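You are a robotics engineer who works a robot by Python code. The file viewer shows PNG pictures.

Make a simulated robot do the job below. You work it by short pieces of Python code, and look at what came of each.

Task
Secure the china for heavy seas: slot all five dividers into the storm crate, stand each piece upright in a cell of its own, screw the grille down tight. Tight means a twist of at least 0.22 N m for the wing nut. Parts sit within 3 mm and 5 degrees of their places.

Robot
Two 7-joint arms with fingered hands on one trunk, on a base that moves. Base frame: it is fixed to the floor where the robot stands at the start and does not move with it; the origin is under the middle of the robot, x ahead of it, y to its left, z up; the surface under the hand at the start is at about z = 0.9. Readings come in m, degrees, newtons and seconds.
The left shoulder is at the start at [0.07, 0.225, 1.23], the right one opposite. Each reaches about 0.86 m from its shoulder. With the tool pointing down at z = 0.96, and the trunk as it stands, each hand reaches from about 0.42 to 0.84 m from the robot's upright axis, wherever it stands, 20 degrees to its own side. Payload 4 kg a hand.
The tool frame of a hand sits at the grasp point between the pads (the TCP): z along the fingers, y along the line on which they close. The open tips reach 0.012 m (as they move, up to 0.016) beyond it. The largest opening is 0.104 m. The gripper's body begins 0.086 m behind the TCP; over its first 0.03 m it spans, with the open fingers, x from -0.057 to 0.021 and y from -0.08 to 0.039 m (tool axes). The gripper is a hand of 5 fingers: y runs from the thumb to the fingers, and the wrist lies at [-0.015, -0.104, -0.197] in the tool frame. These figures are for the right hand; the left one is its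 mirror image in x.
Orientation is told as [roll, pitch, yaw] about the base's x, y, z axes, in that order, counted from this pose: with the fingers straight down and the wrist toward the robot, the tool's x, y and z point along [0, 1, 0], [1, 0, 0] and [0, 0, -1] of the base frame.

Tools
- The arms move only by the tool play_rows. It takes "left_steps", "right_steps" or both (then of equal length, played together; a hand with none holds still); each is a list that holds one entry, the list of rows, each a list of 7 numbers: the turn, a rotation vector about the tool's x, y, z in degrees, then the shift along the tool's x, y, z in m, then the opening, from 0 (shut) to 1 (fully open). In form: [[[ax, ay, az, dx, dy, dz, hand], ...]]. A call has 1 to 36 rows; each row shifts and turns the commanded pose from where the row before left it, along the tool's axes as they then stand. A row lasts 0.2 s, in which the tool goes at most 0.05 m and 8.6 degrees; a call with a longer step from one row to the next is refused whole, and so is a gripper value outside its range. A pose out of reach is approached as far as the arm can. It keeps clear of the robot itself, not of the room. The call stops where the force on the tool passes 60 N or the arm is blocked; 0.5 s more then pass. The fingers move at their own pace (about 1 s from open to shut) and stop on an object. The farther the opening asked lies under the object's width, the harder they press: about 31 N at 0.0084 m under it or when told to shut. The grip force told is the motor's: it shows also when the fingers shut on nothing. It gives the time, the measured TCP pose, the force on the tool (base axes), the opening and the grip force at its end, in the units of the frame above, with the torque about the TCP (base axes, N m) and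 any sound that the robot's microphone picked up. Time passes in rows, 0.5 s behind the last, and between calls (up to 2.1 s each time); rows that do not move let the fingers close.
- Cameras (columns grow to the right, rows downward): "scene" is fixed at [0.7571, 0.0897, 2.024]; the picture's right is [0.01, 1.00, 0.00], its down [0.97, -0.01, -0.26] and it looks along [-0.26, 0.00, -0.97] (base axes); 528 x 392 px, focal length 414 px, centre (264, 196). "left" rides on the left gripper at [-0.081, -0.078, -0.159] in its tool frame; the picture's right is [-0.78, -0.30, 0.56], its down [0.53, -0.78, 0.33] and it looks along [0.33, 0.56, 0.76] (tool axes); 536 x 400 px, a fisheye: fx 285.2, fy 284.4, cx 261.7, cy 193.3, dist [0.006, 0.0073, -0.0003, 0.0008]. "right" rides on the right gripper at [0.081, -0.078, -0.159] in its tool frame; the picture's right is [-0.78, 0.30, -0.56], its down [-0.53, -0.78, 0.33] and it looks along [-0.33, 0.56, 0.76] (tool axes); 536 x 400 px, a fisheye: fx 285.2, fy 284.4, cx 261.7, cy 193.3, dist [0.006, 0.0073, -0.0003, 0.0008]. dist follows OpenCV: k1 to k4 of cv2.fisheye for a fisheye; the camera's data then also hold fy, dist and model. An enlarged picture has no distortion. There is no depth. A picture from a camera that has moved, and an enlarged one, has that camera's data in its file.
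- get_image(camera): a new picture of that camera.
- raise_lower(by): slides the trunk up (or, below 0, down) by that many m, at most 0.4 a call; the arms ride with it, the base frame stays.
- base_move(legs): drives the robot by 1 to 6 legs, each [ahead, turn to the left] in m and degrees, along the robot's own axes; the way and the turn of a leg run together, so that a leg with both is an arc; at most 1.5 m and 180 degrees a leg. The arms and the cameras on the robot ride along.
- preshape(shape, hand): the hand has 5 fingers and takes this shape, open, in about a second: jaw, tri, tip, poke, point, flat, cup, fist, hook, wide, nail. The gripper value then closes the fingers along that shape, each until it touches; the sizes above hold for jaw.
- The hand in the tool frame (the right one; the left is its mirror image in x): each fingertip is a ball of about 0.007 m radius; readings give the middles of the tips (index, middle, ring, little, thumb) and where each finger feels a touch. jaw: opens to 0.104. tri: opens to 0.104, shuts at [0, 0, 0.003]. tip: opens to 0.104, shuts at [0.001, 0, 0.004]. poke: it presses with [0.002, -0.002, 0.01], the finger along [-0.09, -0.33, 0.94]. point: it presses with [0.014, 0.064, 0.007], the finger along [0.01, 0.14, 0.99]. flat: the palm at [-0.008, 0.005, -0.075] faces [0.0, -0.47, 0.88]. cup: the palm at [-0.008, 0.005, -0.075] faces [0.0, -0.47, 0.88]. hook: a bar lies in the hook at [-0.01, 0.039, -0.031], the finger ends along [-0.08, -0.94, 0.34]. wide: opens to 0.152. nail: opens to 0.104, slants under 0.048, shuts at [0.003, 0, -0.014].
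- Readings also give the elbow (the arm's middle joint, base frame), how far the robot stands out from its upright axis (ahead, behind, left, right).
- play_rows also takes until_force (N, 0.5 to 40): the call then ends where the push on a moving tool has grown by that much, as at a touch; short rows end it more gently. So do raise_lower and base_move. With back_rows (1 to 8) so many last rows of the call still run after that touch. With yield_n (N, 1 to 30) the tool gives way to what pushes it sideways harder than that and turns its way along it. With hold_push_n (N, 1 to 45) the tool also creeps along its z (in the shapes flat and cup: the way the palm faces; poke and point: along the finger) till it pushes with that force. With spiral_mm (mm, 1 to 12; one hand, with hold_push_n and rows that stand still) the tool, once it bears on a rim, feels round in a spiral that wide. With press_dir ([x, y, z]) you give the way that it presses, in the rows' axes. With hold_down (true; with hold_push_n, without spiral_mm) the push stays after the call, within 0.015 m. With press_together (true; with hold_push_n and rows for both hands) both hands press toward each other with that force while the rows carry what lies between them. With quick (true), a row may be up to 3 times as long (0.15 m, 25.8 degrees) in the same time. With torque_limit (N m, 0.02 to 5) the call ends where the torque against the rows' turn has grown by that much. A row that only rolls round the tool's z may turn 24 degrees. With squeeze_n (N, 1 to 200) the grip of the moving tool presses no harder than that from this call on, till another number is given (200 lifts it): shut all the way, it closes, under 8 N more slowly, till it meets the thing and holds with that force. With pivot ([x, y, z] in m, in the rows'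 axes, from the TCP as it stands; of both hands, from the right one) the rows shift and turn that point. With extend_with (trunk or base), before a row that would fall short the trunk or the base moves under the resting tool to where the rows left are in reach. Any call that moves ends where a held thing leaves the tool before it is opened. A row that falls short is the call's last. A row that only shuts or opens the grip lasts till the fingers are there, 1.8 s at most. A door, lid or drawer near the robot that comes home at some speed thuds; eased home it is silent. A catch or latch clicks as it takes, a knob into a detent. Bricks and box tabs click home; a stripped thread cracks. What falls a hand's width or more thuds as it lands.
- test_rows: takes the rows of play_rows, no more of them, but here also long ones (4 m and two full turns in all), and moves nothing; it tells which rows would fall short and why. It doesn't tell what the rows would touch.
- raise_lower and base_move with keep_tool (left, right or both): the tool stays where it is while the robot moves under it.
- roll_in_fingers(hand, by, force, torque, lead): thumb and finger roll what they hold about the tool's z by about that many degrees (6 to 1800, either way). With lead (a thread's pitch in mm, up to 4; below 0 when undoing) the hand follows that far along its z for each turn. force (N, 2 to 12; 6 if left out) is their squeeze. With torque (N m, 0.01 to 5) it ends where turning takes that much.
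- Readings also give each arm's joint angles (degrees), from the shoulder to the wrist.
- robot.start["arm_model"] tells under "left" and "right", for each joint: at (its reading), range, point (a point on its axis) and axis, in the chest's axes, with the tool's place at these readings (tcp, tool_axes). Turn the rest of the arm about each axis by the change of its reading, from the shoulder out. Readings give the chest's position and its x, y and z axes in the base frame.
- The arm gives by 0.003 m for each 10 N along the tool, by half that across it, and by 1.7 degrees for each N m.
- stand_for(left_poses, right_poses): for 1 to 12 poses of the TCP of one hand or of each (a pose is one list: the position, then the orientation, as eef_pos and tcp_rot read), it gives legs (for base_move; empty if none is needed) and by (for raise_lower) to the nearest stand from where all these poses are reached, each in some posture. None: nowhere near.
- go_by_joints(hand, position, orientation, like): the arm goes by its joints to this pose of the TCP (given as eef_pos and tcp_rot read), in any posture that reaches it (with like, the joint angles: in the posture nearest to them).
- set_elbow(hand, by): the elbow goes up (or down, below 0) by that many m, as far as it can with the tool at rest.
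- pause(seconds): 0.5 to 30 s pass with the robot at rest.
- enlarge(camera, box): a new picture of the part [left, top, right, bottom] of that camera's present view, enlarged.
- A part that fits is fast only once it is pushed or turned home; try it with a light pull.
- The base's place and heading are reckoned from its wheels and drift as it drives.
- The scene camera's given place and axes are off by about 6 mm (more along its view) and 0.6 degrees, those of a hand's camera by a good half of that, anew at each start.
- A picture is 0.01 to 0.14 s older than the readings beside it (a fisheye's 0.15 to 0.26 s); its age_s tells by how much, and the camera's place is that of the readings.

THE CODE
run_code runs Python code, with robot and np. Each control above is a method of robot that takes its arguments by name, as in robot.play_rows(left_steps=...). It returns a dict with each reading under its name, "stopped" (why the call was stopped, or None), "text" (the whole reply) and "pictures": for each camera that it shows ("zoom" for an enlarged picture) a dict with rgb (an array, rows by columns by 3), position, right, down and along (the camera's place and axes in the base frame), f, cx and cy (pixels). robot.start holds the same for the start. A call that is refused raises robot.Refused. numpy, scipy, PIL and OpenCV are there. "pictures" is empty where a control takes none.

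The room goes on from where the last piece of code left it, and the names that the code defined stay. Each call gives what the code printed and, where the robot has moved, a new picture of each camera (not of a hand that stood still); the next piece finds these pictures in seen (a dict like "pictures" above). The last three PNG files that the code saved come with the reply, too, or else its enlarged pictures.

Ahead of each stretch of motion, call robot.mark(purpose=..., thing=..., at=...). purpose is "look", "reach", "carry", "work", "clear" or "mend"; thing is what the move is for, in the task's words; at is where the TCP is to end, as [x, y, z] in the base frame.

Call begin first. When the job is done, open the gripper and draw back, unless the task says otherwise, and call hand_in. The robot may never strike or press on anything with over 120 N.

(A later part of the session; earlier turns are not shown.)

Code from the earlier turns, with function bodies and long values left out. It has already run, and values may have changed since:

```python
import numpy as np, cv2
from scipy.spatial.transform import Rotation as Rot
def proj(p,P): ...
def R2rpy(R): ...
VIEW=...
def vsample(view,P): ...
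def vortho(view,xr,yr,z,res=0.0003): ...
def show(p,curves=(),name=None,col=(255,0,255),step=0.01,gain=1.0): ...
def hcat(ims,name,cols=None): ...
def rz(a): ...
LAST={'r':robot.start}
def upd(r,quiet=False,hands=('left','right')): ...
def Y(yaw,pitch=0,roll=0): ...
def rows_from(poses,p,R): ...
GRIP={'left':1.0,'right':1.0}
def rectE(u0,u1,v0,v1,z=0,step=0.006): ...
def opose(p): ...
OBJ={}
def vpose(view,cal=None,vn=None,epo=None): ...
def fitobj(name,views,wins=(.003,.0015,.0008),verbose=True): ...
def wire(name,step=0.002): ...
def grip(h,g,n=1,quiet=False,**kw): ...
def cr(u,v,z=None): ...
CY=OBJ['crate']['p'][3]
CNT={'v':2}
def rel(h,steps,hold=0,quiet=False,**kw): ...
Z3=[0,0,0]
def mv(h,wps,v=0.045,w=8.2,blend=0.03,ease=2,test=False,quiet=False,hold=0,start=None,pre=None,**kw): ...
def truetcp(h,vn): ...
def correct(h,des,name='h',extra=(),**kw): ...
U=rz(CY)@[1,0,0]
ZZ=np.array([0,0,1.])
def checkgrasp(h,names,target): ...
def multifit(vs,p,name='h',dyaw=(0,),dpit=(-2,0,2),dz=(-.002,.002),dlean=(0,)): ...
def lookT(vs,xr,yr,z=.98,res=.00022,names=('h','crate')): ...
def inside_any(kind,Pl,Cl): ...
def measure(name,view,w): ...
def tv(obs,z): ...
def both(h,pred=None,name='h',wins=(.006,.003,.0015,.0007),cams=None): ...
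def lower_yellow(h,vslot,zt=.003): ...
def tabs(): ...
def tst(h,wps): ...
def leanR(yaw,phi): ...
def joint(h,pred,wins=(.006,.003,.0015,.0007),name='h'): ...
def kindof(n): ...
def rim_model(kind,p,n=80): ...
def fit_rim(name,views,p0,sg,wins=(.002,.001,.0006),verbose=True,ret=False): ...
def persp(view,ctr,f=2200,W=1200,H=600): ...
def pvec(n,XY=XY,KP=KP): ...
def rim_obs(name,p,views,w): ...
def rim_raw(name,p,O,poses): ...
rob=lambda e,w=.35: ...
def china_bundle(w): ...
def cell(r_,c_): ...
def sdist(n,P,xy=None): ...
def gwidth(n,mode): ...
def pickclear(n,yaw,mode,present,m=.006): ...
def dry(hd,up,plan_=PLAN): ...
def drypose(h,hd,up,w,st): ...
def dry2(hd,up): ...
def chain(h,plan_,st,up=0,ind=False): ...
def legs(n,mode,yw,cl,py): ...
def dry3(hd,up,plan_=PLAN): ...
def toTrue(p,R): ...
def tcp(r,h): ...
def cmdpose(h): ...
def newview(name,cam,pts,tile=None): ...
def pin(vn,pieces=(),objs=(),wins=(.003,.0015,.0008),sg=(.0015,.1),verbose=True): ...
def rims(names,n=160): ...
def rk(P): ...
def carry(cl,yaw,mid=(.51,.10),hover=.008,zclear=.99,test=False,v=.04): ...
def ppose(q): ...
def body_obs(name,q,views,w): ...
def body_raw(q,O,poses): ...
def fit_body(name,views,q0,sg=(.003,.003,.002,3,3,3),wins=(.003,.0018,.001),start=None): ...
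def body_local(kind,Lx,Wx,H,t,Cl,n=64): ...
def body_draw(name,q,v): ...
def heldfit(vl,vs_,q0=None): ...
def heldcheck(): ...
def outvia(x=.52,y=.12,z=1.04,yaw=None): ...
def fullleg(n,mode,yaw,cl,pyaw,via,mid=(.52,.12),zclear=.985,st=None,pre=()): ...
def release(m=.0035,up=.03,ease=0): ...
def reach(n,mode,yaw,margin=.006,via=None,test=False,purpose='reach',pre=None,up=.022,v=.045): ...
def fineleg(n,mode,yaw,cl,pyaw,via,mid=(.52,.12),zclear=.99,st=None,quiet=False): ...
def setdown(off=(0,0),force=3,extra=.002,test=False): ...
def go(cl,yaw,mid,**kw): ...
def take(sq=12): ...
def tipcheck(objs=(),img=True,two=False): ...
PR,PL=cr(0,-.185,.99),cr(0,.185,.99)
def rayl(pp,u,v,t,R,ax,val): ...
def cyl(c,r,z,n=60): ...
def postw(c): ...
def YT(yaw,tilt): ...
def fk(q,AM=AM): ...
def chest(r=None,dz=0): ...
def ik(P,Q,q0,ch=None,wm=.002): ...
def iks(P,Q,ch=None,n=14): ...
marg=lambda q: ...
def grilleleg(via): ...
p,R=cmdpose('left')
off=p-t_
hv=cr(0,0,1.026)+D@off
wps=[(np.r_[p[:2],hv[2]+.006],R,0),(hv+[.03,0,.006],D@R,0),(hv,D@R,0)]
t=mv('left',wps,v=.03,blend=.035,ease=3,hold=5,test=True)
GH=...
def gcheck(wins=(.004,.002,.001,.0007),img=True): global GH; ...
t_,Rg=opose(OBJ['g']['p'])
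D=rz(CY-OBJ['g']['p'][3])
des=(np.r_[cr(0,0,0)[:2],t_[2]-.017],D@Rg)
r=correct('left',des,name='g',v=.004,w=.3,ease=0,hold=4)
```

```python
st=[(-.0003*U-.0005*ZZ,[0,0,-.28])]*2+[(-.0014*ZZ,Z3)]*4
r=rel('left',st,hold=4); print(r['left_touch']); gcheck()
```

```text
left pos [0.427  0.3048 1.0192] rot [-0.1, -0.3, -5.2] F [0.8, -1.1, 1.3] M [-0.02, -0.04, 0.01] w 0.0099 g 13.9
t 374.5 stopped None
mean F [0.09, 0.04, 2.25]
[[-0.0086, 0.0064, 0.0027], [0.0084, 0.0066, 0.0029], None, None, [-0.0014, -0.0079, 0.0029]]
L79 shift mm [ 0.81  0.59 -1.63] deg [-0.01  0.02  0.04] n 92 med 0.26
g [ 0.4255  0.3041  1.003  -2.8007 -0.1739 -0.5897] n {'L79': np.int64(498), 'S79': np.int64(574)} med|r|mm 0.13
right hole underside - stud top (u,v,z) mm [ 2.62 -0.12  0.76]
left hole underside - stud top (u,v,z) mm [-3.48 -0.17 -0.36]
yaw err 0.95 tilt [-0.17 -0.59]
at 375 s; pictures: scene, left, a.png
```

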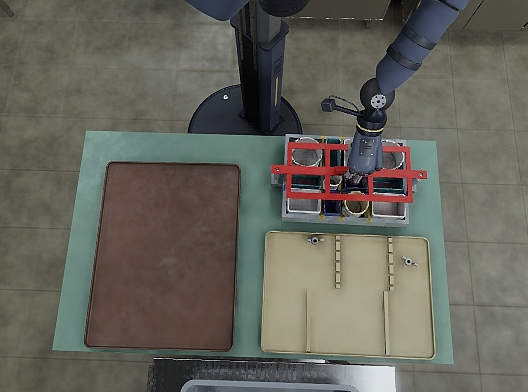

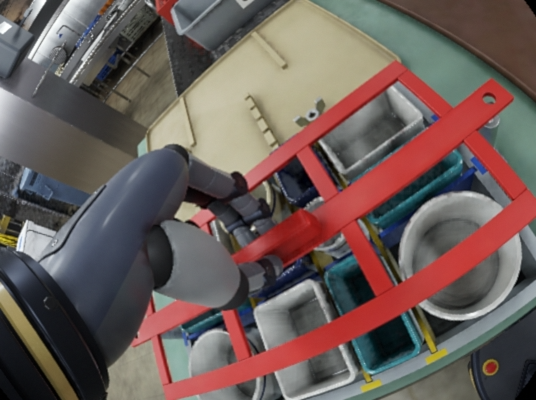

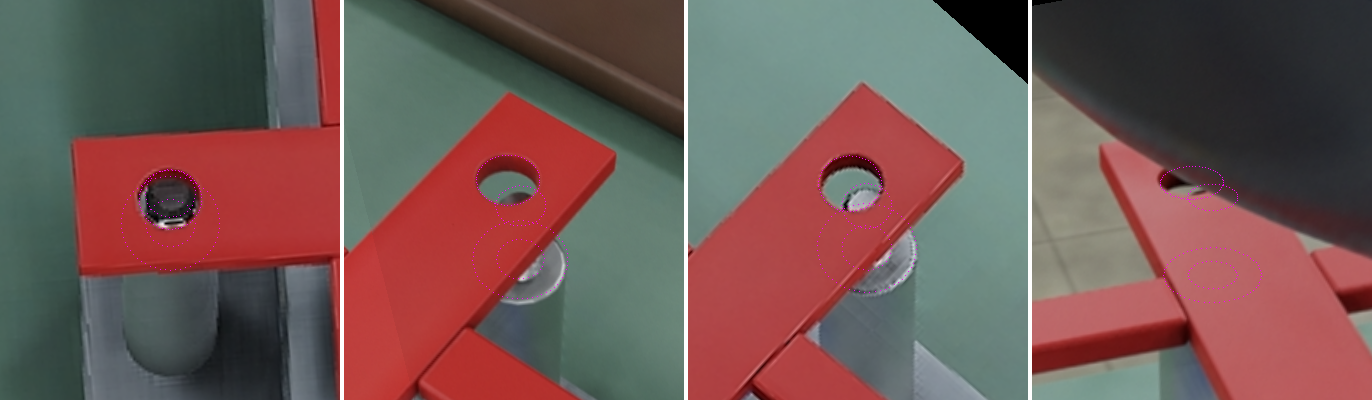

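```python
robot.mark(purpose='carry',thing='grille',at=rk(cr(0,0,1.004)))
st=[(.0007*U,[0,0,-.15])]*4
r=rel('left',st,hold=3); print(r['left_touch']); gcheck()
```

```text
left pos [0.4307 0.3062 1.0181] rot [-0.1, -0.2, -5.7] F [-1.3, 0.8, -1.4] M [-0.01, 0.03, 0.0] w 0.0099 g 14.2
t 376.1 stopped None
mean F [-0.02, -0.44, -1.62]
[[-0.0089, 0.0074, 0.0031], [0.0078, 0.0052, 0.0036], None, None, [-0.0004, -0.0086, 0.0031]]
L80 shift mm [ 1.17 -1.17 -0.03] deg [-0.03 -0.03 -0.05] n 97 med 0.21
g [ 0.4287  0.304   1.0016 -3.1088 -0.6083 -0.4126] n {'L80': np.int64(502), 'S80': np.int64(570)} med|r|mm 0.11
right hole underside - stud top (u,v,z) mm [ 4.9  -0.09  0.8 ]
left hole underside - stud top (u,v,z) mm [ 0.8  -0.13 -3.12]
yaw err 0.64 tilt [-0.61 -0.41]
at 376 s; pictures: scene, left, a.png
```

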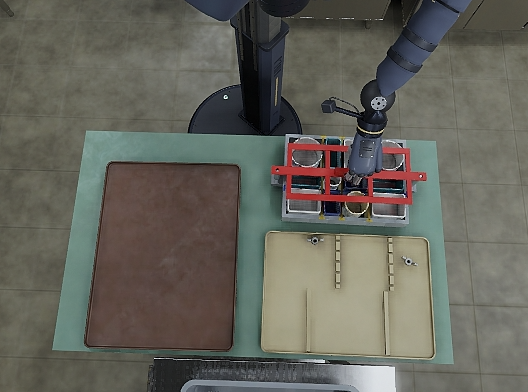

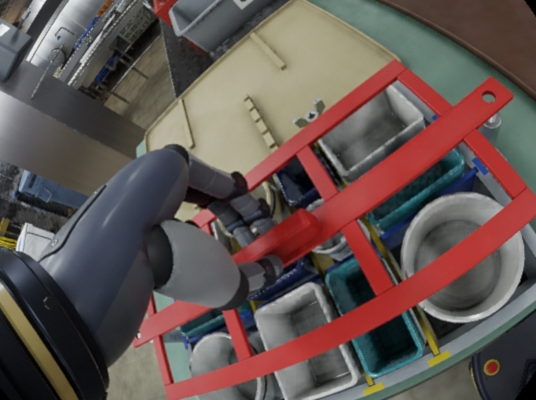

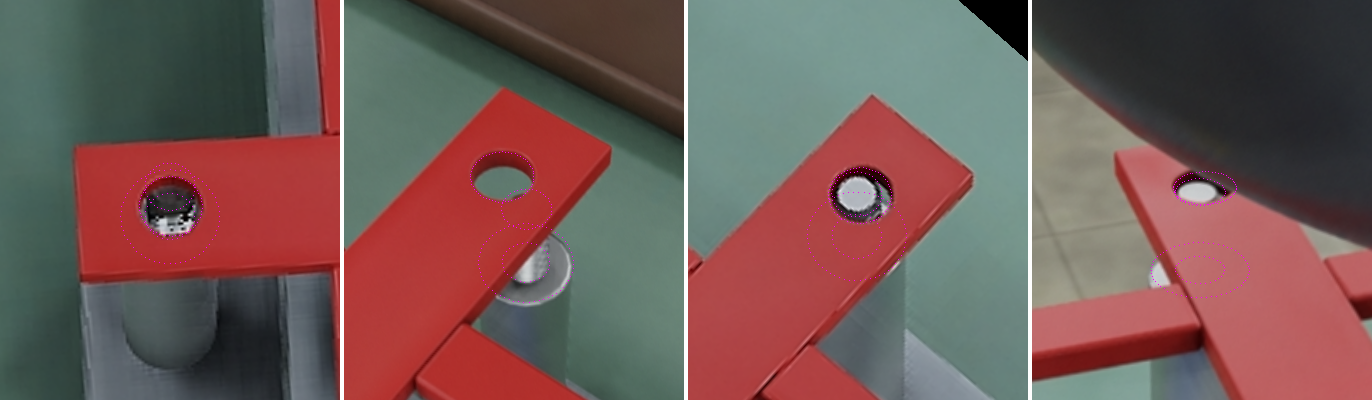

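```python
st=[(-.001*ZZ,Z3)]+[(-.00056*U-.0003*ZZ,[0,0,-.1])]*5
r=rel('left',st,hold=3); print(r['left_touch']); gcheck()
```

```text
left pos [0.428  0.3059 1.0155] rot [-0.2, -0.3, -6.3] F [-0.7, 0.3, -1.9] M [0.0, -0.06, -0.01] w 0.0099 g 13.6
t 378.0 stopped None
mean F [-0.08, -0.26, -1.57]
[[-0.0101, 0.0078, 0.003], [0.0073, 0.0058, 0.0024], None, None, [-0.001, -0.0078, 0.0031]]
L81 shift mm [-0.09  0.25  0.65] deg [-0.1  -0.05 -0.07] n 123 med 0.25
g [ 0.4264  0.3045  1.0002 -3.8048  0.2869 -0.4146] n {'L81': np.int64(499), 'S81': np.int64(575)} med|r|mm 0.11
right hole underside - stud top (u,v,z) mm [ 0.27  0.36 -3.54]
left hole underside - stud top (u,v,z) mm [ 0.64  0.35 -1.69]
yaw err -0.06 tilt [ 0.29 -0.41]
at 378 s; pictures: scene, a.png
```

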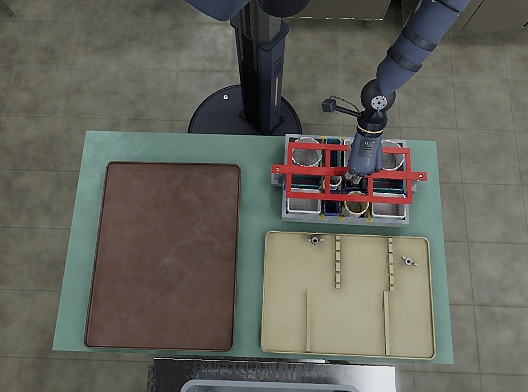

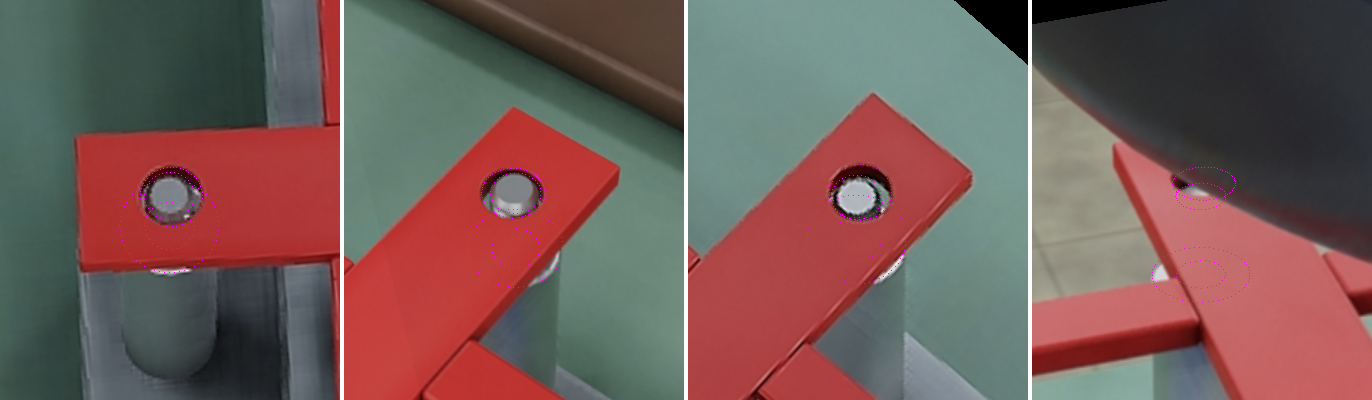

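```python
st=[(-.002*ZZ-.00005*U,Z3)]*7+[(-.0005*ZZ,Z3)]
r=rel('left',st,hold=3,until_force=5); print(r['left_touch']); gcheck()
```

```text
left pos [0.426  0.3057 1.0039] rot [-0.2, -0.3, -6.3] F [0.6, 0.1, -0.2] M [-0.01, 0.01, -0.03] w 0.0092 g 14.2
t 380.5 stopped stopped in row 10 (left hand): the force on the tool changed by as much as was asked; the commanded pose now lies on the row's line, as far along as the tool got
mean F [-0.47, 1.0, 4.53]
[[-0.0094, 0.0074, 0.0042], [0.0079, 0.0062, 0.0038], None, None, [0.0004, -0.0072, 0.0031]]
L82 shift mm [ 2.05  1.04 -0.16] deg [-0.01 -0.04 -0.06] n 115 med 0.24
g [ 0.4257  0.3046  0.9879 -3.7753 -0.0184  0.0843] n {'L82': np.int64(501), 'S82': np.int64(575)} med|r|mm 0.09
right hole underside - stud top (u,v,z) mm [ -0.39   0.38 -14.83]
left hole underside - stud top (u,v,z) mm [ -0.2    0.38 -14.95]
yaw err -0.03 tilt [-0.02  0.08]
at 380 s; pictures: scene, left, a.png
```

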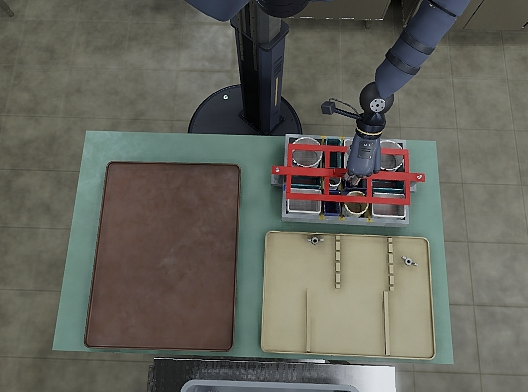

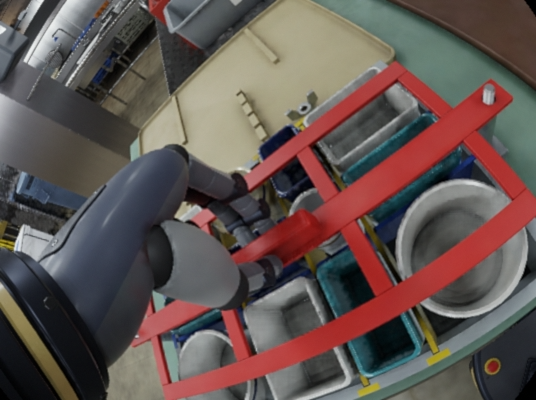

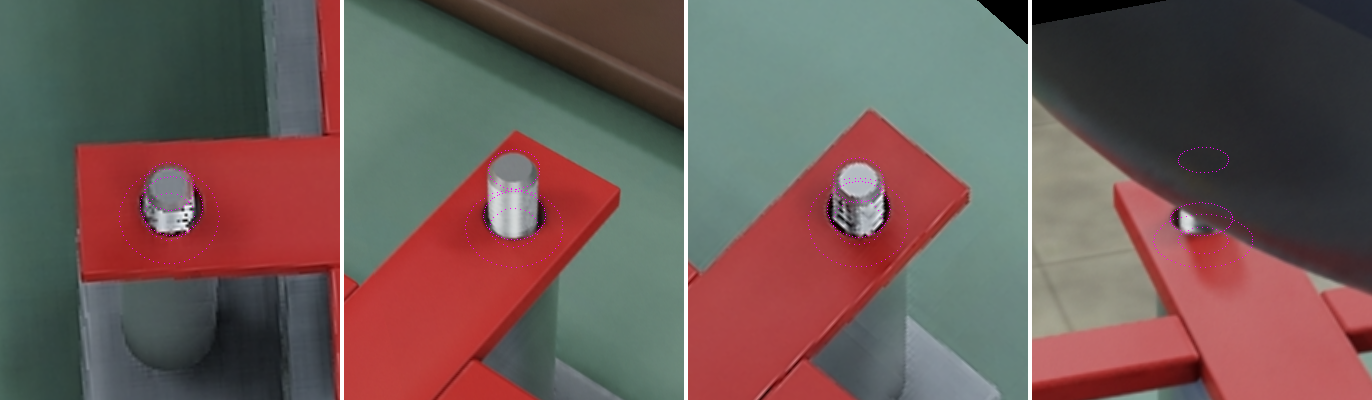

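```python
p,R=cmdpose('left'); op=.028/.104
robot.mark(purpose='clear',thing='grille',at=rk(p+.035*ZZ))
rows=[[0,0,0,0,0,0,op]]+rows_from([(p+z*.035*ZZ,R,op) for z in (.25,.65,1)],p,R)+[[0,0,0,0,0,0,op]]*2
r=upd(robot.play_rows(left_steps=[rows]),hands=('left',)); GRIP['left']=op
N1=np.array([.589,.220,.914]); N2=np.array([.646,.466,.914])
CNT['v']+=1; vS='S%d'%CNT['v']; vL='L%d'%CNT['v']
newview(vS,'scene',np.vstack([cyl(n,.03,.915,8) for n in (N1,N2)]+[[N1,N2]]),tile=45); newview(vL,'left',np.vstack([wire('g',.012),cyl(N1,.03,.915,8)]),tile=110); pin(vL,[],('g',))
def has(v,P):
    a=vsample(v,cyl(P,.02,P[2],8)); return np.isfinite(a).all()
for N in (N1,N2): print([ (v,round(float(np.linalg.norm(vpose(v)[0]-N)),2)) for v in VIEW if v[0]!='S' and has(v,N)])
```

```text
left pos [0.4275 0.3056 1.0372] rot [-0.2, -0.3, -6.2] F [0.0, -1.0, 0.2] M [0.02, -0.05, 0.01] w 0.0263 g 0.1
t 382.6 stopped None
L83 shift mm [ 0.62  0.12 -0.15] deg [-0.    0.04 -0.06] n 531 med 0.06
[('L0', 0.47), ('L1', 0.23), ('L7', 0.36), ('L8', 0.37), ('L9', 0.37), ('L10', 0.37), ('L11', 0.37), ('L12', 0.36), ('L13', 0.36), ('L14', 0.36), ('L15', 0.36), ('L20', 0.36), ('L21', 0.36), ('L22', 0.36), ('L23', 0.36), ('L24', 0.36), ('L25', 0.33), ('L26', 0.21), ('L27', 0.35), ('L28', 0.35), ('L29', 0.34), ('L30', 0.33), ('L31', 0.33), ('L32', 0.32), ('L33', 0.21), ('L39', 0.38), ('L40', 0.37), ('L41', 0.36), ('L42', 0.36), ('L43', 0.36), ('L44', 0.36), ('L45', 0.35), ('LC', 0.35), ('LE', 0.44), ('L48', 0.39), ('L50', 0.44), ('L54', 0.36), ('L55', 0.32), ('L57', 0.4), ('L59', 0.31), ('L61', 0.33), ('L63', 0.35), ('L65', 0.41), ('L67', 0.47), ('L71', 0.36), ('L73', 0.37), ('L74', 0.35), ('L77', 0.37), ('L78', 0.36), ('L79', 0.36), ('L80', 0.35), ('L81', 0.36), ('L82', 0.35), ('L83', 0.37)]
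[('L0', 0.56), ('L7', 0.46), ('L8', 0.46), ('L9', 0.46), ('L10', 0.46), ('L11', 0.47), ('L12', 0.46), ('L13', 0.46), ('L14', 0.46), ('L15', 0.46), ('L20', 0.46), ('L21', 0.46), ('L22', 0.46), ('L23', 0.46), ('L24', 0.45), ('L25', 0.44), ('L26', 0.34), ('L33', 0.36), ('L54', 0.4), ('L55', 0.37), ('L57', 0.53), ('L59', 0.45), ('L61', 0.5), ('L73', 0.31), ('L77', 0.48), ('L78', 0.47), ('L79', 0.46), ('L80', 0.46), ('L81', 0.46), ('L82', 0.46), ('L83', 0.47)]
at 383 s; pictures: scene, left, 2727_zoom.png, 2728_zoom.png, 2729_zoom.png
```

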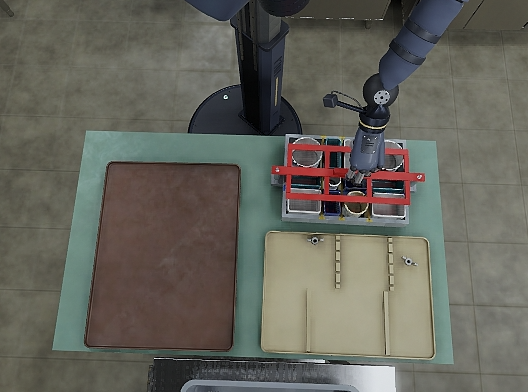

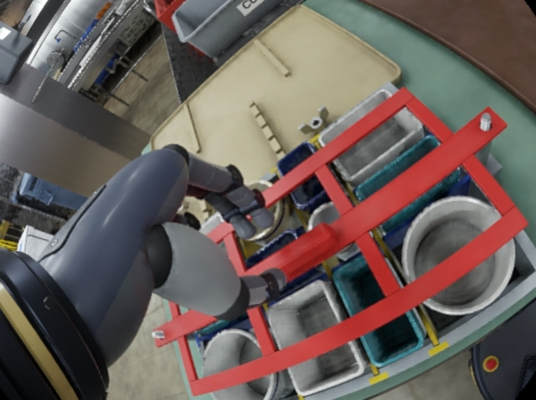

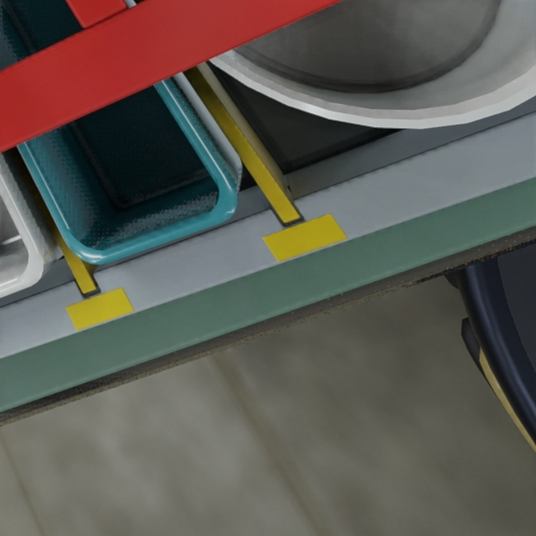

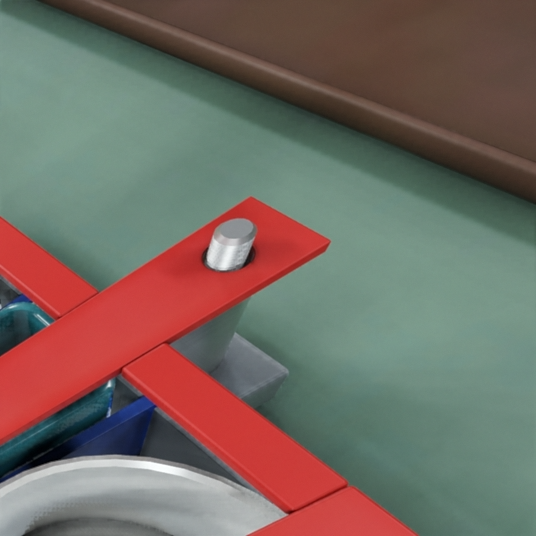

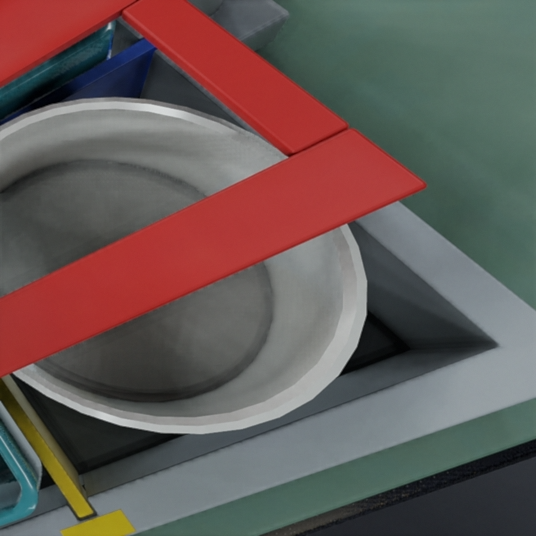

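```python
ims=[]
for N,vs in ((N1,(vS,'L1','L26','L59','L61','L63')),(N2,(vS,'L73','L26'))):
    for v in vs:
        dist=np.linalg.norm(vpose(v)[0]-N); ims.append(show(persp(v,N,f=dist/.00014,W=460,H=360),[cyl(N,.0085,.914),cyl(N,.0085,.9046)]))
hcat(ims,'a.png',3)
hcat([show(vortho(vS,(N[0]-.035,N[0]+.035),(N[1]-.035,N[1]+.035),.915,.0001),[],step=.01) for N in (N1,N2)],'b.png')
```

```text
at 383 s; pictures: a.png, b.png
```

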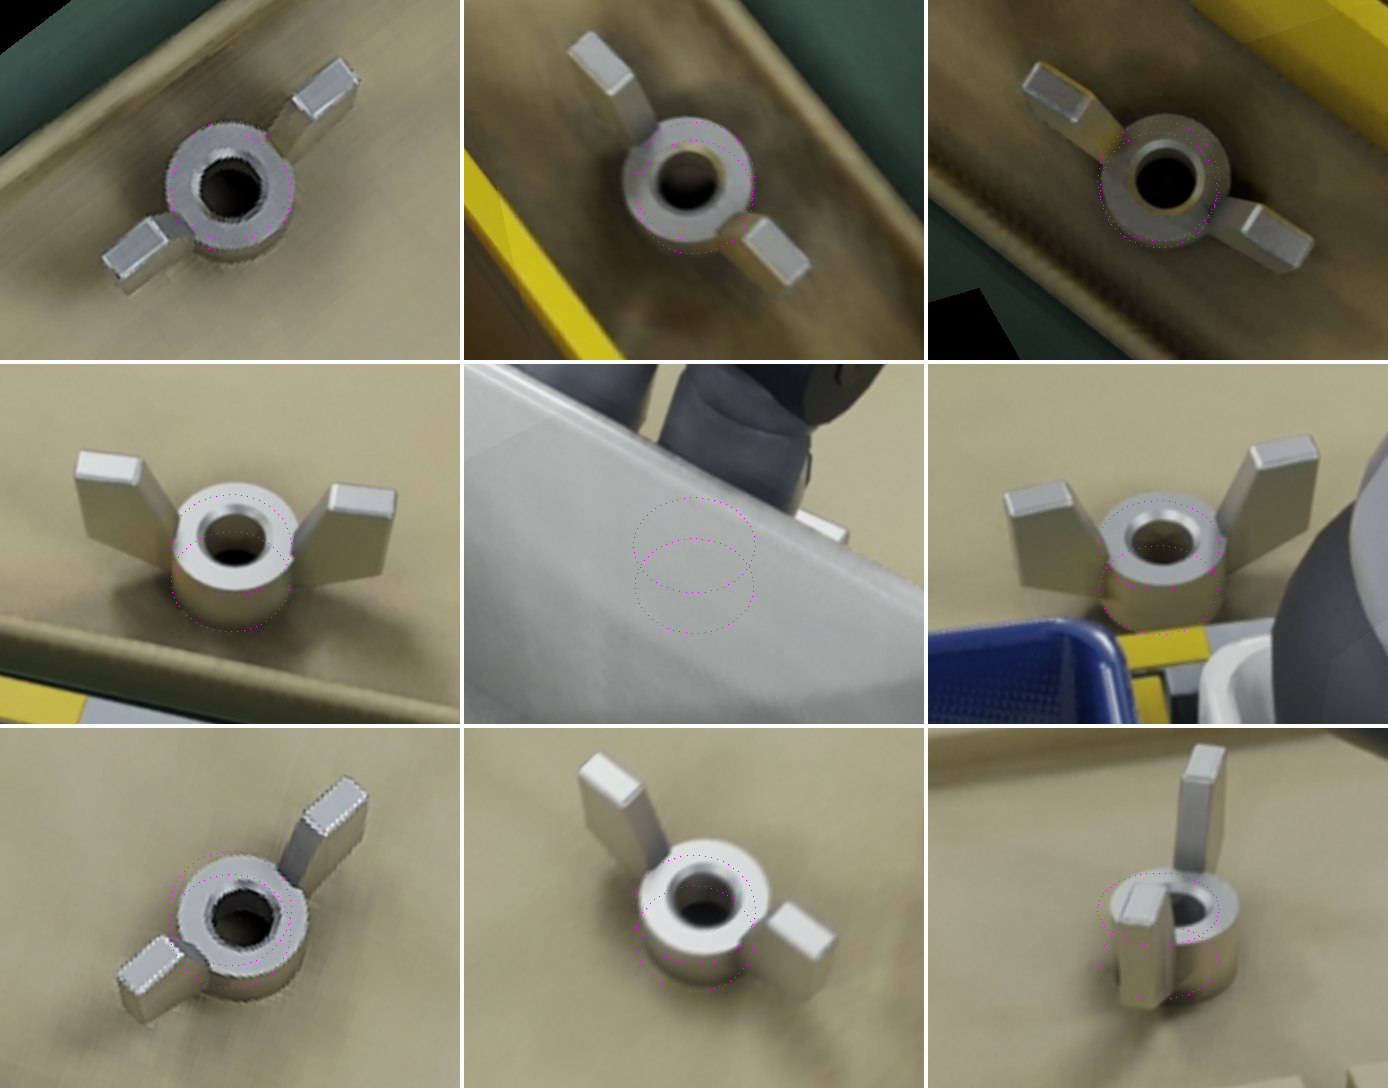

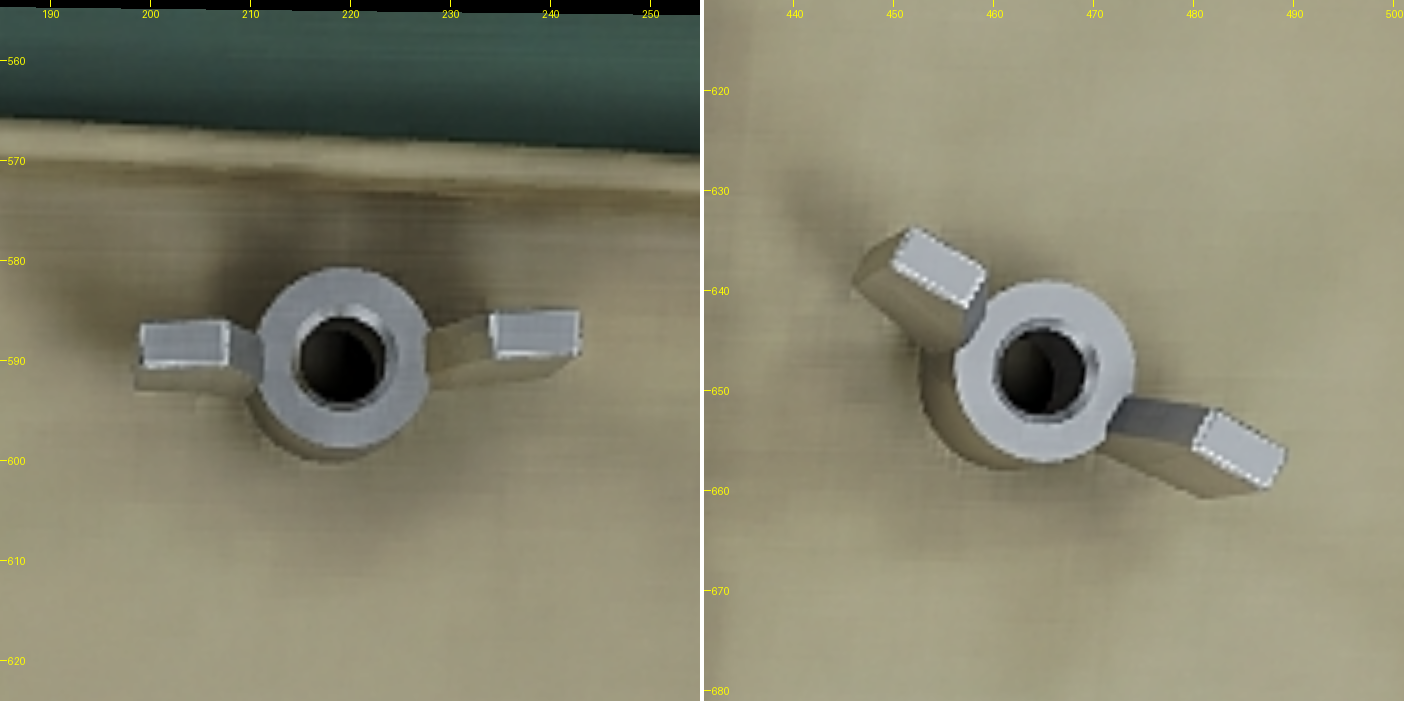

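```python
z=.915
ims=[show(vortho(v,(.555,.615),(.19,.25),z,.00013),[],step=.01) for v in (vS,'L1','L26','L59','L83','L63')]
hcat(ims,'a.png',3); print([vpose(v)[0] for v in (vS,'L1','L26','L59','L83','L63')])
```

```text
[array([0.7589, 0.0835, 2.0185]), array([0.6256, 0.2631, 1.1322]), array([0.5647, 0.2029, 1.1177]), array([0.4174, 0.1871, 1.1758]), array([0.3424, 0.2305, 1.1913]), array([0.354 , 0.2749, 1.1736])]
at 383 s; pictures: a.png
```

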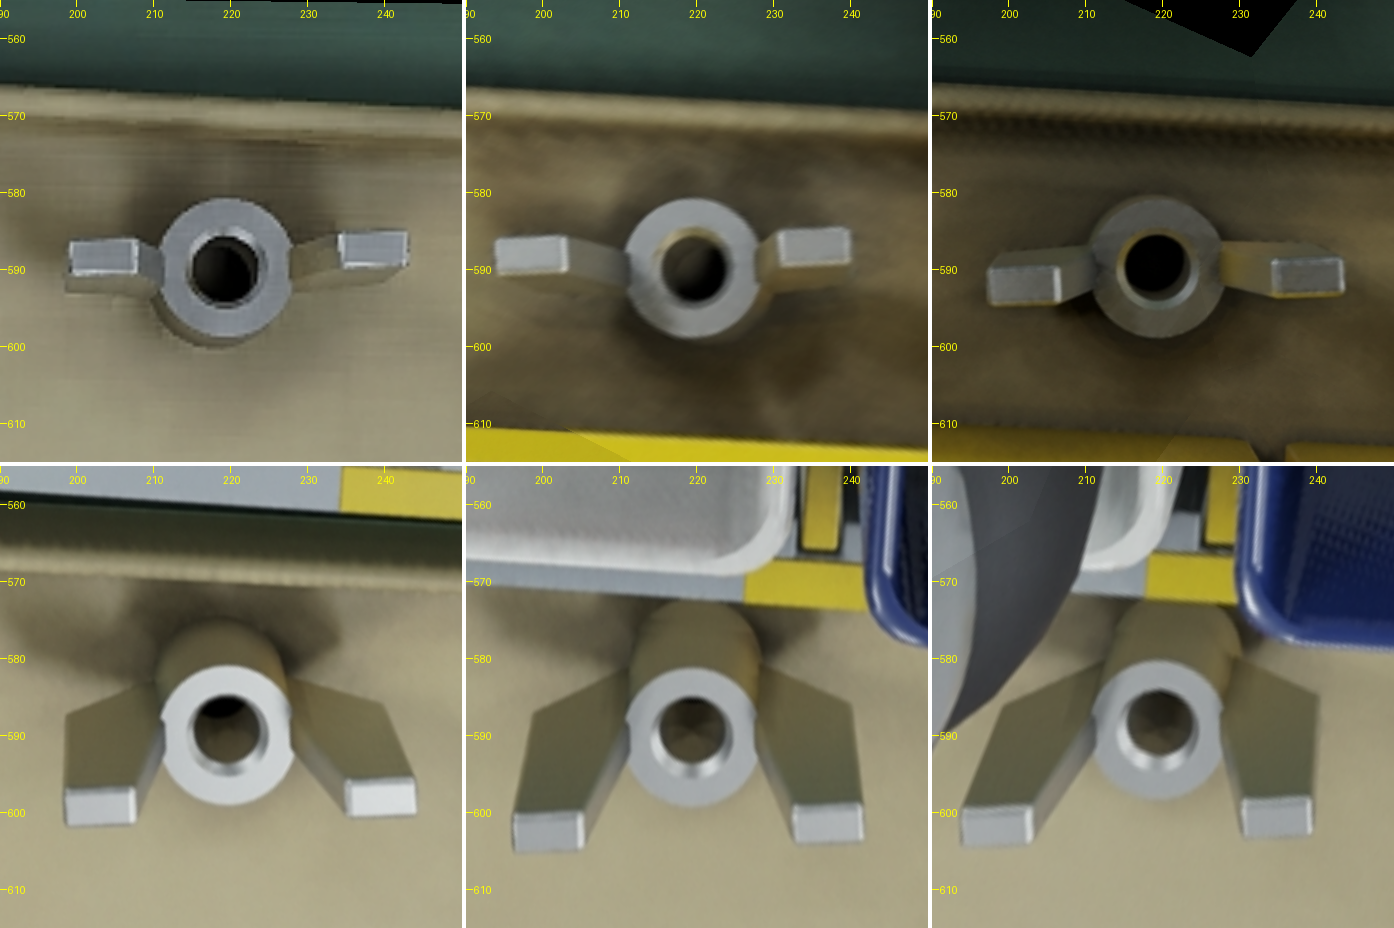

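```python
N1=np.array([.5898,.2193,.915]); N2=np.array([.648,.4651,.915]); A1=91.8; A2=np.degrees(np.arctan2(484.5-454.5,655.8-637.7)); print(A2)
SR,SL=cr(0,-.185,.9988),cr(0,.185,.9988)
def turntest(N,py,S,y0,y1=-330,st=None):
    p,R=st or cmdpose('left'); g=N+[0,0,.0095]; h=S+[0,0,.0195]
    W=[(np.r_[N[:2],1.03],Y(py)),(g,Y(py)),(np.r_[N[:2],1.035],Y(py))]
    W+=[((np.r_[N[:2],1.035]+h+[0,0,.015])/2,Y((py+y0)/2)),(h+[0,0,.015],Y(y0)),(h,Y(y0))]; n0=len(W)
    ys=np.arange(y0-15,y0-15*29,-15); W+=[(h,Y(y)) for y in ys]
    t=robot.test_rows(left_steps=[rows_from([(a,b,.5) for a,b in W],p,R)])['text'].split('\n')[0]
    import re; m=re.search(r'row (\d+)',t); k=int(m.group(1)) if m else None
    print('y0',y0,'->',('all' if k is None else ('fails on the way' if k<=n0 else 'turn %d'%(15*(k-n0-1)))),t[t.find('('):][:110])
for y0 in (60,30,0,-30,-60): turntest(N1,A1-180,SR,y0)
for y0 in (60,30,0,-30): turntest(N2,A2-180,SL,y0)
```

```text
58.89601912842802
y0 60 -> turn 30 (row 9: joint 4 at its end (1 is at the shoulder); short by 0.002 m and 16.0 degrees; the last pose is in reac
y0 30 -> fails on the way (row 5: joint 4 at its end (1 is at the shoulder); short by 0.041 m and 24.0 degrees; another posture of the a
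y0 0 -> fails on the way (row 5: joint 4 at its end (1 is at the shoulder); short by 0.026 m and 11.0 degrees; another posture of the a
y0 -30 -> turn 300 (row 27: joint 4, 5 at its end (1 is at the shoulder); short by 0.002 m and 16.0 degrees; another posture of t
y0 -60 -> turn 270 (row 25: joint 4, 5 at its end (1 is at the shoulder); short by 0.002 m and 16.0 degrees; another posture of t
y0 60 -> fails on the way (row 1: the arm is stretched; short by 0.045 m and 18.0 degrees; another posture of the arm reaches the last p
y0 30 -> fails on the way (row 1: the arm is stretched; short by 0.045 m and 18.0 degrees; another posture of the arm reaches the last p
y0 0 -> fails on the way (row 1: the arm is stretched; short by 0.045 m and 18.0 degrees; another posture of the arm reaches the last p
y0 -30 -> fails on the way (row 1: the arm is stretched; short by 0.045 m and 18.0 degrees; another posture of the arm reaches the last p
at 383 s; pictures: scene
```

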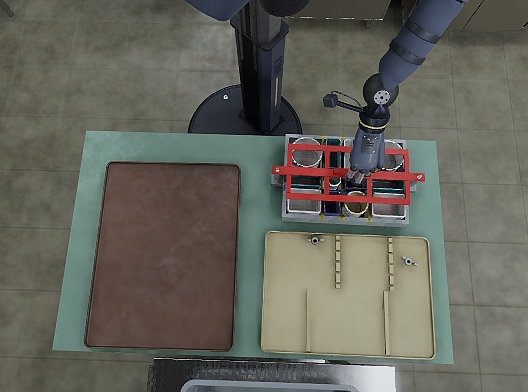

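```python
for y0 in (90,60,30,0,-30): turntest(N2,A2,SL,y0)
for y0 in (60,30,0): turntest(N1,A1-180,SL,y0)
```

```text
y0 90 -> all h
y0 60 -> all h
y0 30 -> all h
y0 0 -> all h
y0 -30 -> turn 390 (row 33: joint 3, 5 at its end (1 is at the shoulder); short by 0.001 m and 8.0 degrees; another posture of th
y0 60 -> all h
y0 30 -> all h
y0 0 -> all h
at 383 s; pictures: scene
```

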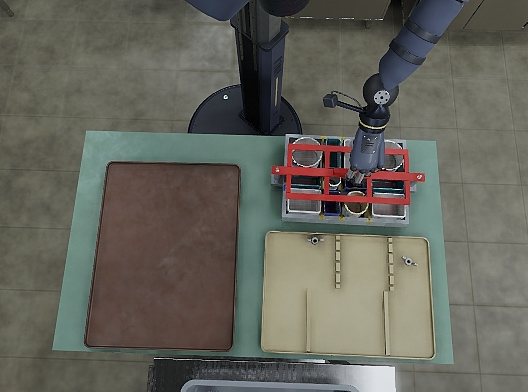

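```python
g=N1+[0,0,.0095]; Q=Y(A1-180); op=.056/.104
robot.mark(purpose='reach',thing='wing nut',at=rk(g))
r=upd(robot.preshape(shape='tip',hand='left'),hands=('left',),quiet=True); GRIP['left']=1.
wps=[(np.array([.52,.255,1.04]),Y(-55),.7),(np.r_[g[:2],1.02],Q,op),(g+[0,0,.024],Q,op)]
t=mv('left',wps,blend=.03,hold=3,test=True)
def nutw(c,a,R=None):
    """wire of a nut: c = centre of hub top, a = wing heading"""
    Rn=(np.eye(3) if R is None else R)@rz(a); out=[cyl([0,0],.009,0,40),cyl([0,0],.009,-.01,24),cyl([0,0],.005,0,24)]
    for s in (-1,1): out.append(rectE(min(s*.0131,s*.022),max(s*.0131,s*.022),-.00225,.00225,.0125,.0007)[0])
    return np.vstack(out)@Rn.T+c
if 'every row' in t['text']:
    r=mv('left',wps,blend=.03,hold=3); print(r['left_joint angles'],r['left_fingertips'])
    CNT['v']+=1; vn='L%d'%CNT['v']; newview(vn,'left',np.vstack([wire('g',.015),cyl(N1,.035,.92,8),[N1]]),tile=100); pin(vn,[],('g',))
    pt,Rt=truetcp('left',vn); W=pt+np.array(r['left_fingertips'])@Rt.T
    print('tips in nut frame',((W[[0,4]]-N1)@rz(A1)*1000).round(1),R2rpy(Rt))
    dist=np.linalg.norm(vpose(vn)[0]-N1); show(persp(vn,N1+[0,0,.012],f=dist/.00011,W=900,H=800),[nutw(N1,A1),W[[0,4]]],'a.png')
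```

```text
17 every row is in reach
left pos [0.5916 0.2223 0.9477] rot [-0.1, -0.1, -88.0] F [-0.3, 0.1, 1.0] M [0.0, 0.02, 0.01] w 0.054 g 0.0
t 387.1 stopped None
  err mm [ 1.8  3.  -0.8] chest [0.0008, -0.0007, 1.4204] meanF [0.19, 0.08, -0.09]
[63.6, 90.0, -123.6, 76.5, -3.3, 39.3, 54.1] [[-0.0001, 0.034, 0.0045], [0.009, -0.0044, -0.0474], [0.0249, -0.007, -0.0551], [0.036, -0.008, -0.0628], [-0.0003, -0.0359, 0.0035]]
L84 shift mm [0.83 1.63 0.33] deg [ 0.    0.04 -0.05] n 281 med 0.07
tips in nut frame [[-30.9  -0.9  29. ]
 [ 39.   -0.6  29.9]] [ -0.139   -0.0954 -88.0466]
at 387 s; pictures: scene, left, a.png
```

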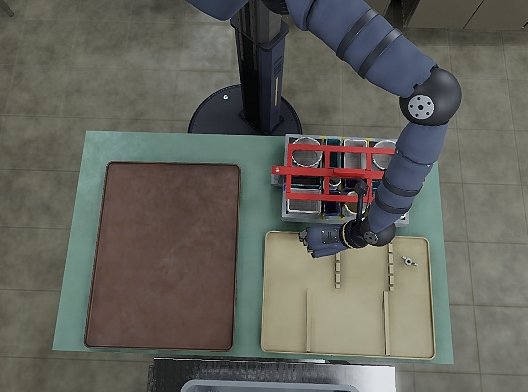

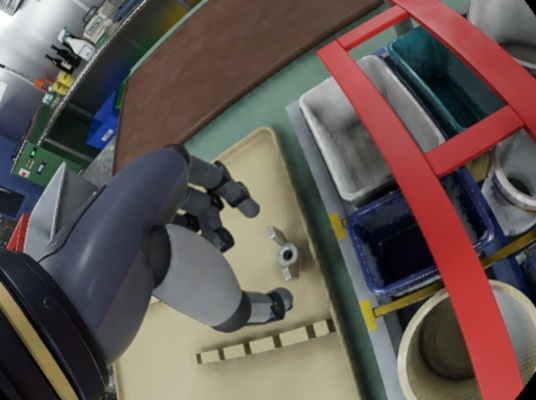

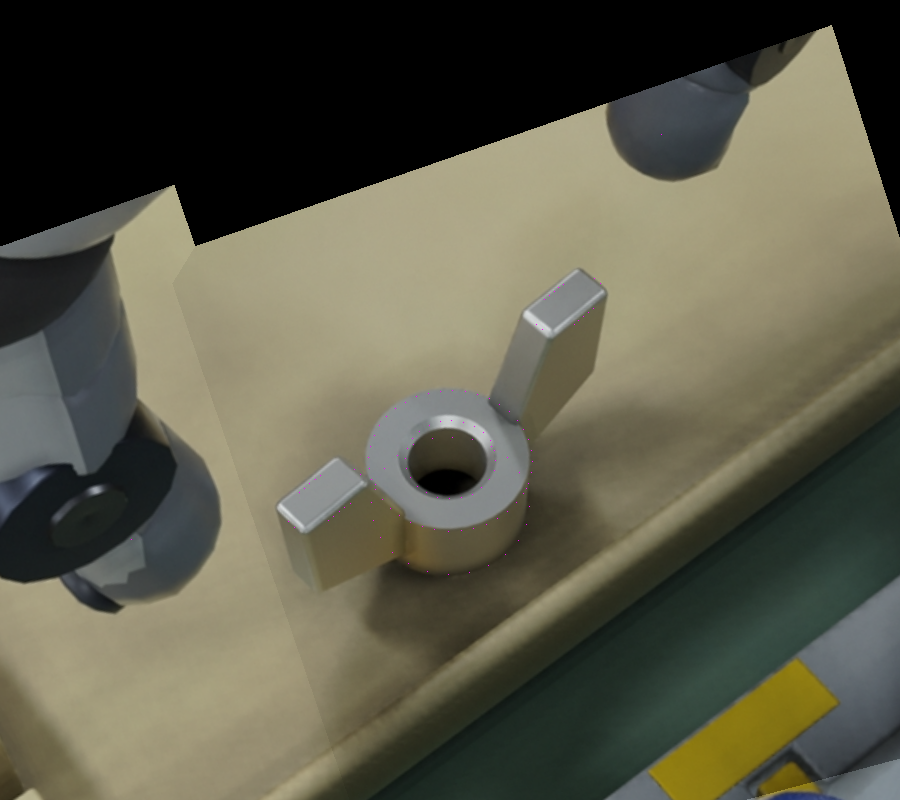

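```python
pp=persp(vn,N1+[0,0,.012],f=dist/.00011,W=900,H=800); print(proj(pp,W[[0,4]]), 7e-3*pp['f']/np.linalg.norm(W[0]-pp['position']))
d=rz(A1)@np.array([-.0033,.0007,0])
r=rel('left',[(d/2-.003*ZZ,Z3)]*2+[(-.0056*ZZ,Z3)]*3,hold=3,until_force=3)
def nutlook(N,A,objs=('g',)):
    CNT['v']+=1; vn='L%d'%CNT['v']; newview(vn,'left',np.vstack([wire('g',.015),cyl(N,.04,N[2]+.005,8),[N]]),tile=100); pin(vn,[],objs)
    pt,Rt=truetcp('left',vn); W=pt+np.array(LAST['r']['left_fingertips'])@Rt.T
    print('tips in nut frame',((W[[0,4]]-N)@rz(A)*1000).round(1),R2rpy(Rt))
    dist=np.linalg.norm(vpose(vn)[0]-N); show(persp(vn,N+[0,0,.006],f=dist/.00011,W=900,H=800),[nutw(N,A),W[[0,4]]],'a.png'); return vn
nutlook(N1,A1)
```

```text
[[660.5875 133.7136]
 [130.7174 539.4211]] 66.61783135908838
left pos [0.5906 0.2185 0.9242] rot [-0.1, -0.1, -88.0] F [-0.9, 0.1, -0.1] M [-0.01, 0.01, 0.0] w 0.054 g 0.0
t 388.9 stopped None
mean F [-0.16, 0.19, 0.12]
L85 shift mm [0.77 0.46 1.04] deg [-0.01  0.06 -0.12] n 251 med 0.08
tips in nut frame [[-35.9   0.5   6.2]
 [ 34.    0.8   7.1]] [ -0.1593  -0.1041 -88.1226]
at 389 s; pictures: scene, left, a.png
```

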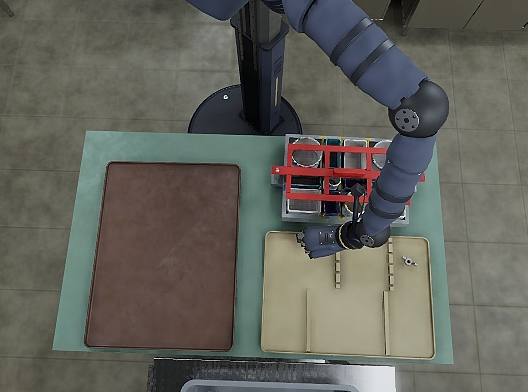

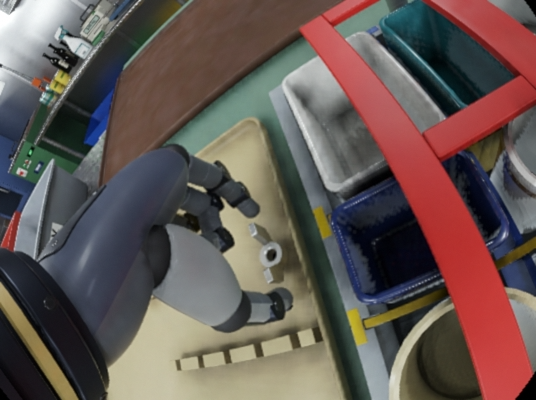

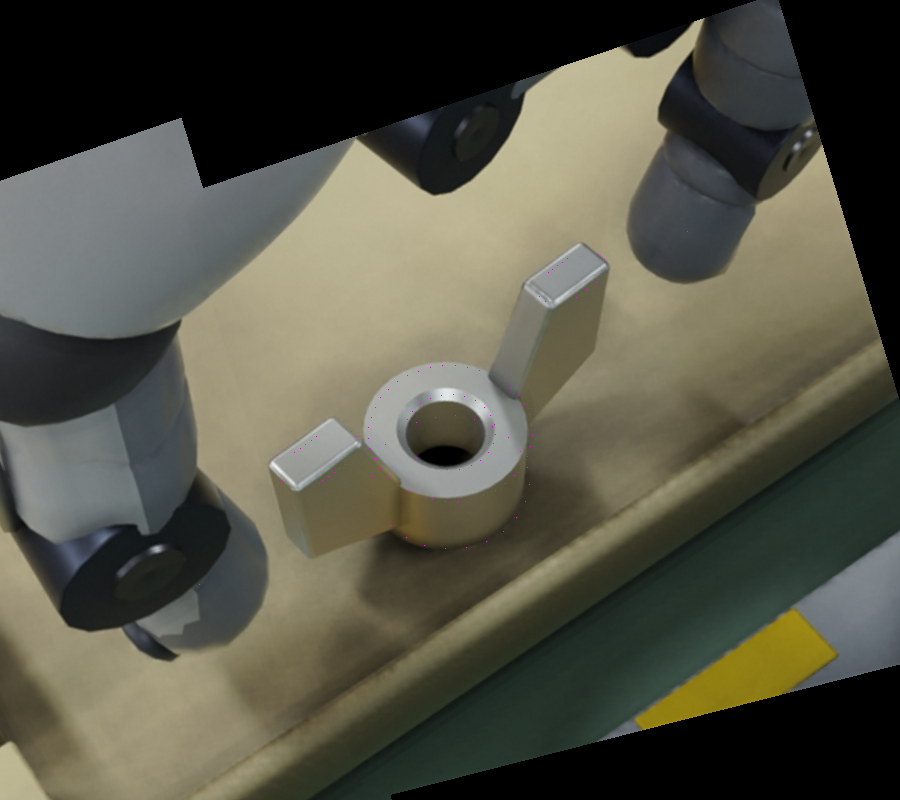

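```python
r=grip('left',0,n=2,squeeze_n=8); print([r['left_fingertips'][i] for i in (0,4)],r['left_touch']); nutlook(N1,A1)
```

```text
left pos [0.5908 0.2185 0.9242] rot [-0.1, -0.1, -88.0] F [-0.5, -0.1, 0.2] M [-0.04, -0.04, 0.03] w 0.0385 g 8.3
t 390.6 stopped None
[[0.0004, 0.0256, 0.0039], [0.0005, -0.0278, 0.004]] [[0.0006, 0.021, 0.0042], None, None, None, [0.0003, -0.022, 0.0021]]
L86 shift mm [0.57 0.63 1.21] deg [-0.01  0.05 -0.12] n 251 med 0.07
tips in nut frame [[-27.4  -0.1   7. ]
 [ 26.   -0.1   6.8]] [ -0.1531  -0.105  -88.1192]
at 391 s; pictures: scene, left, a.png
```

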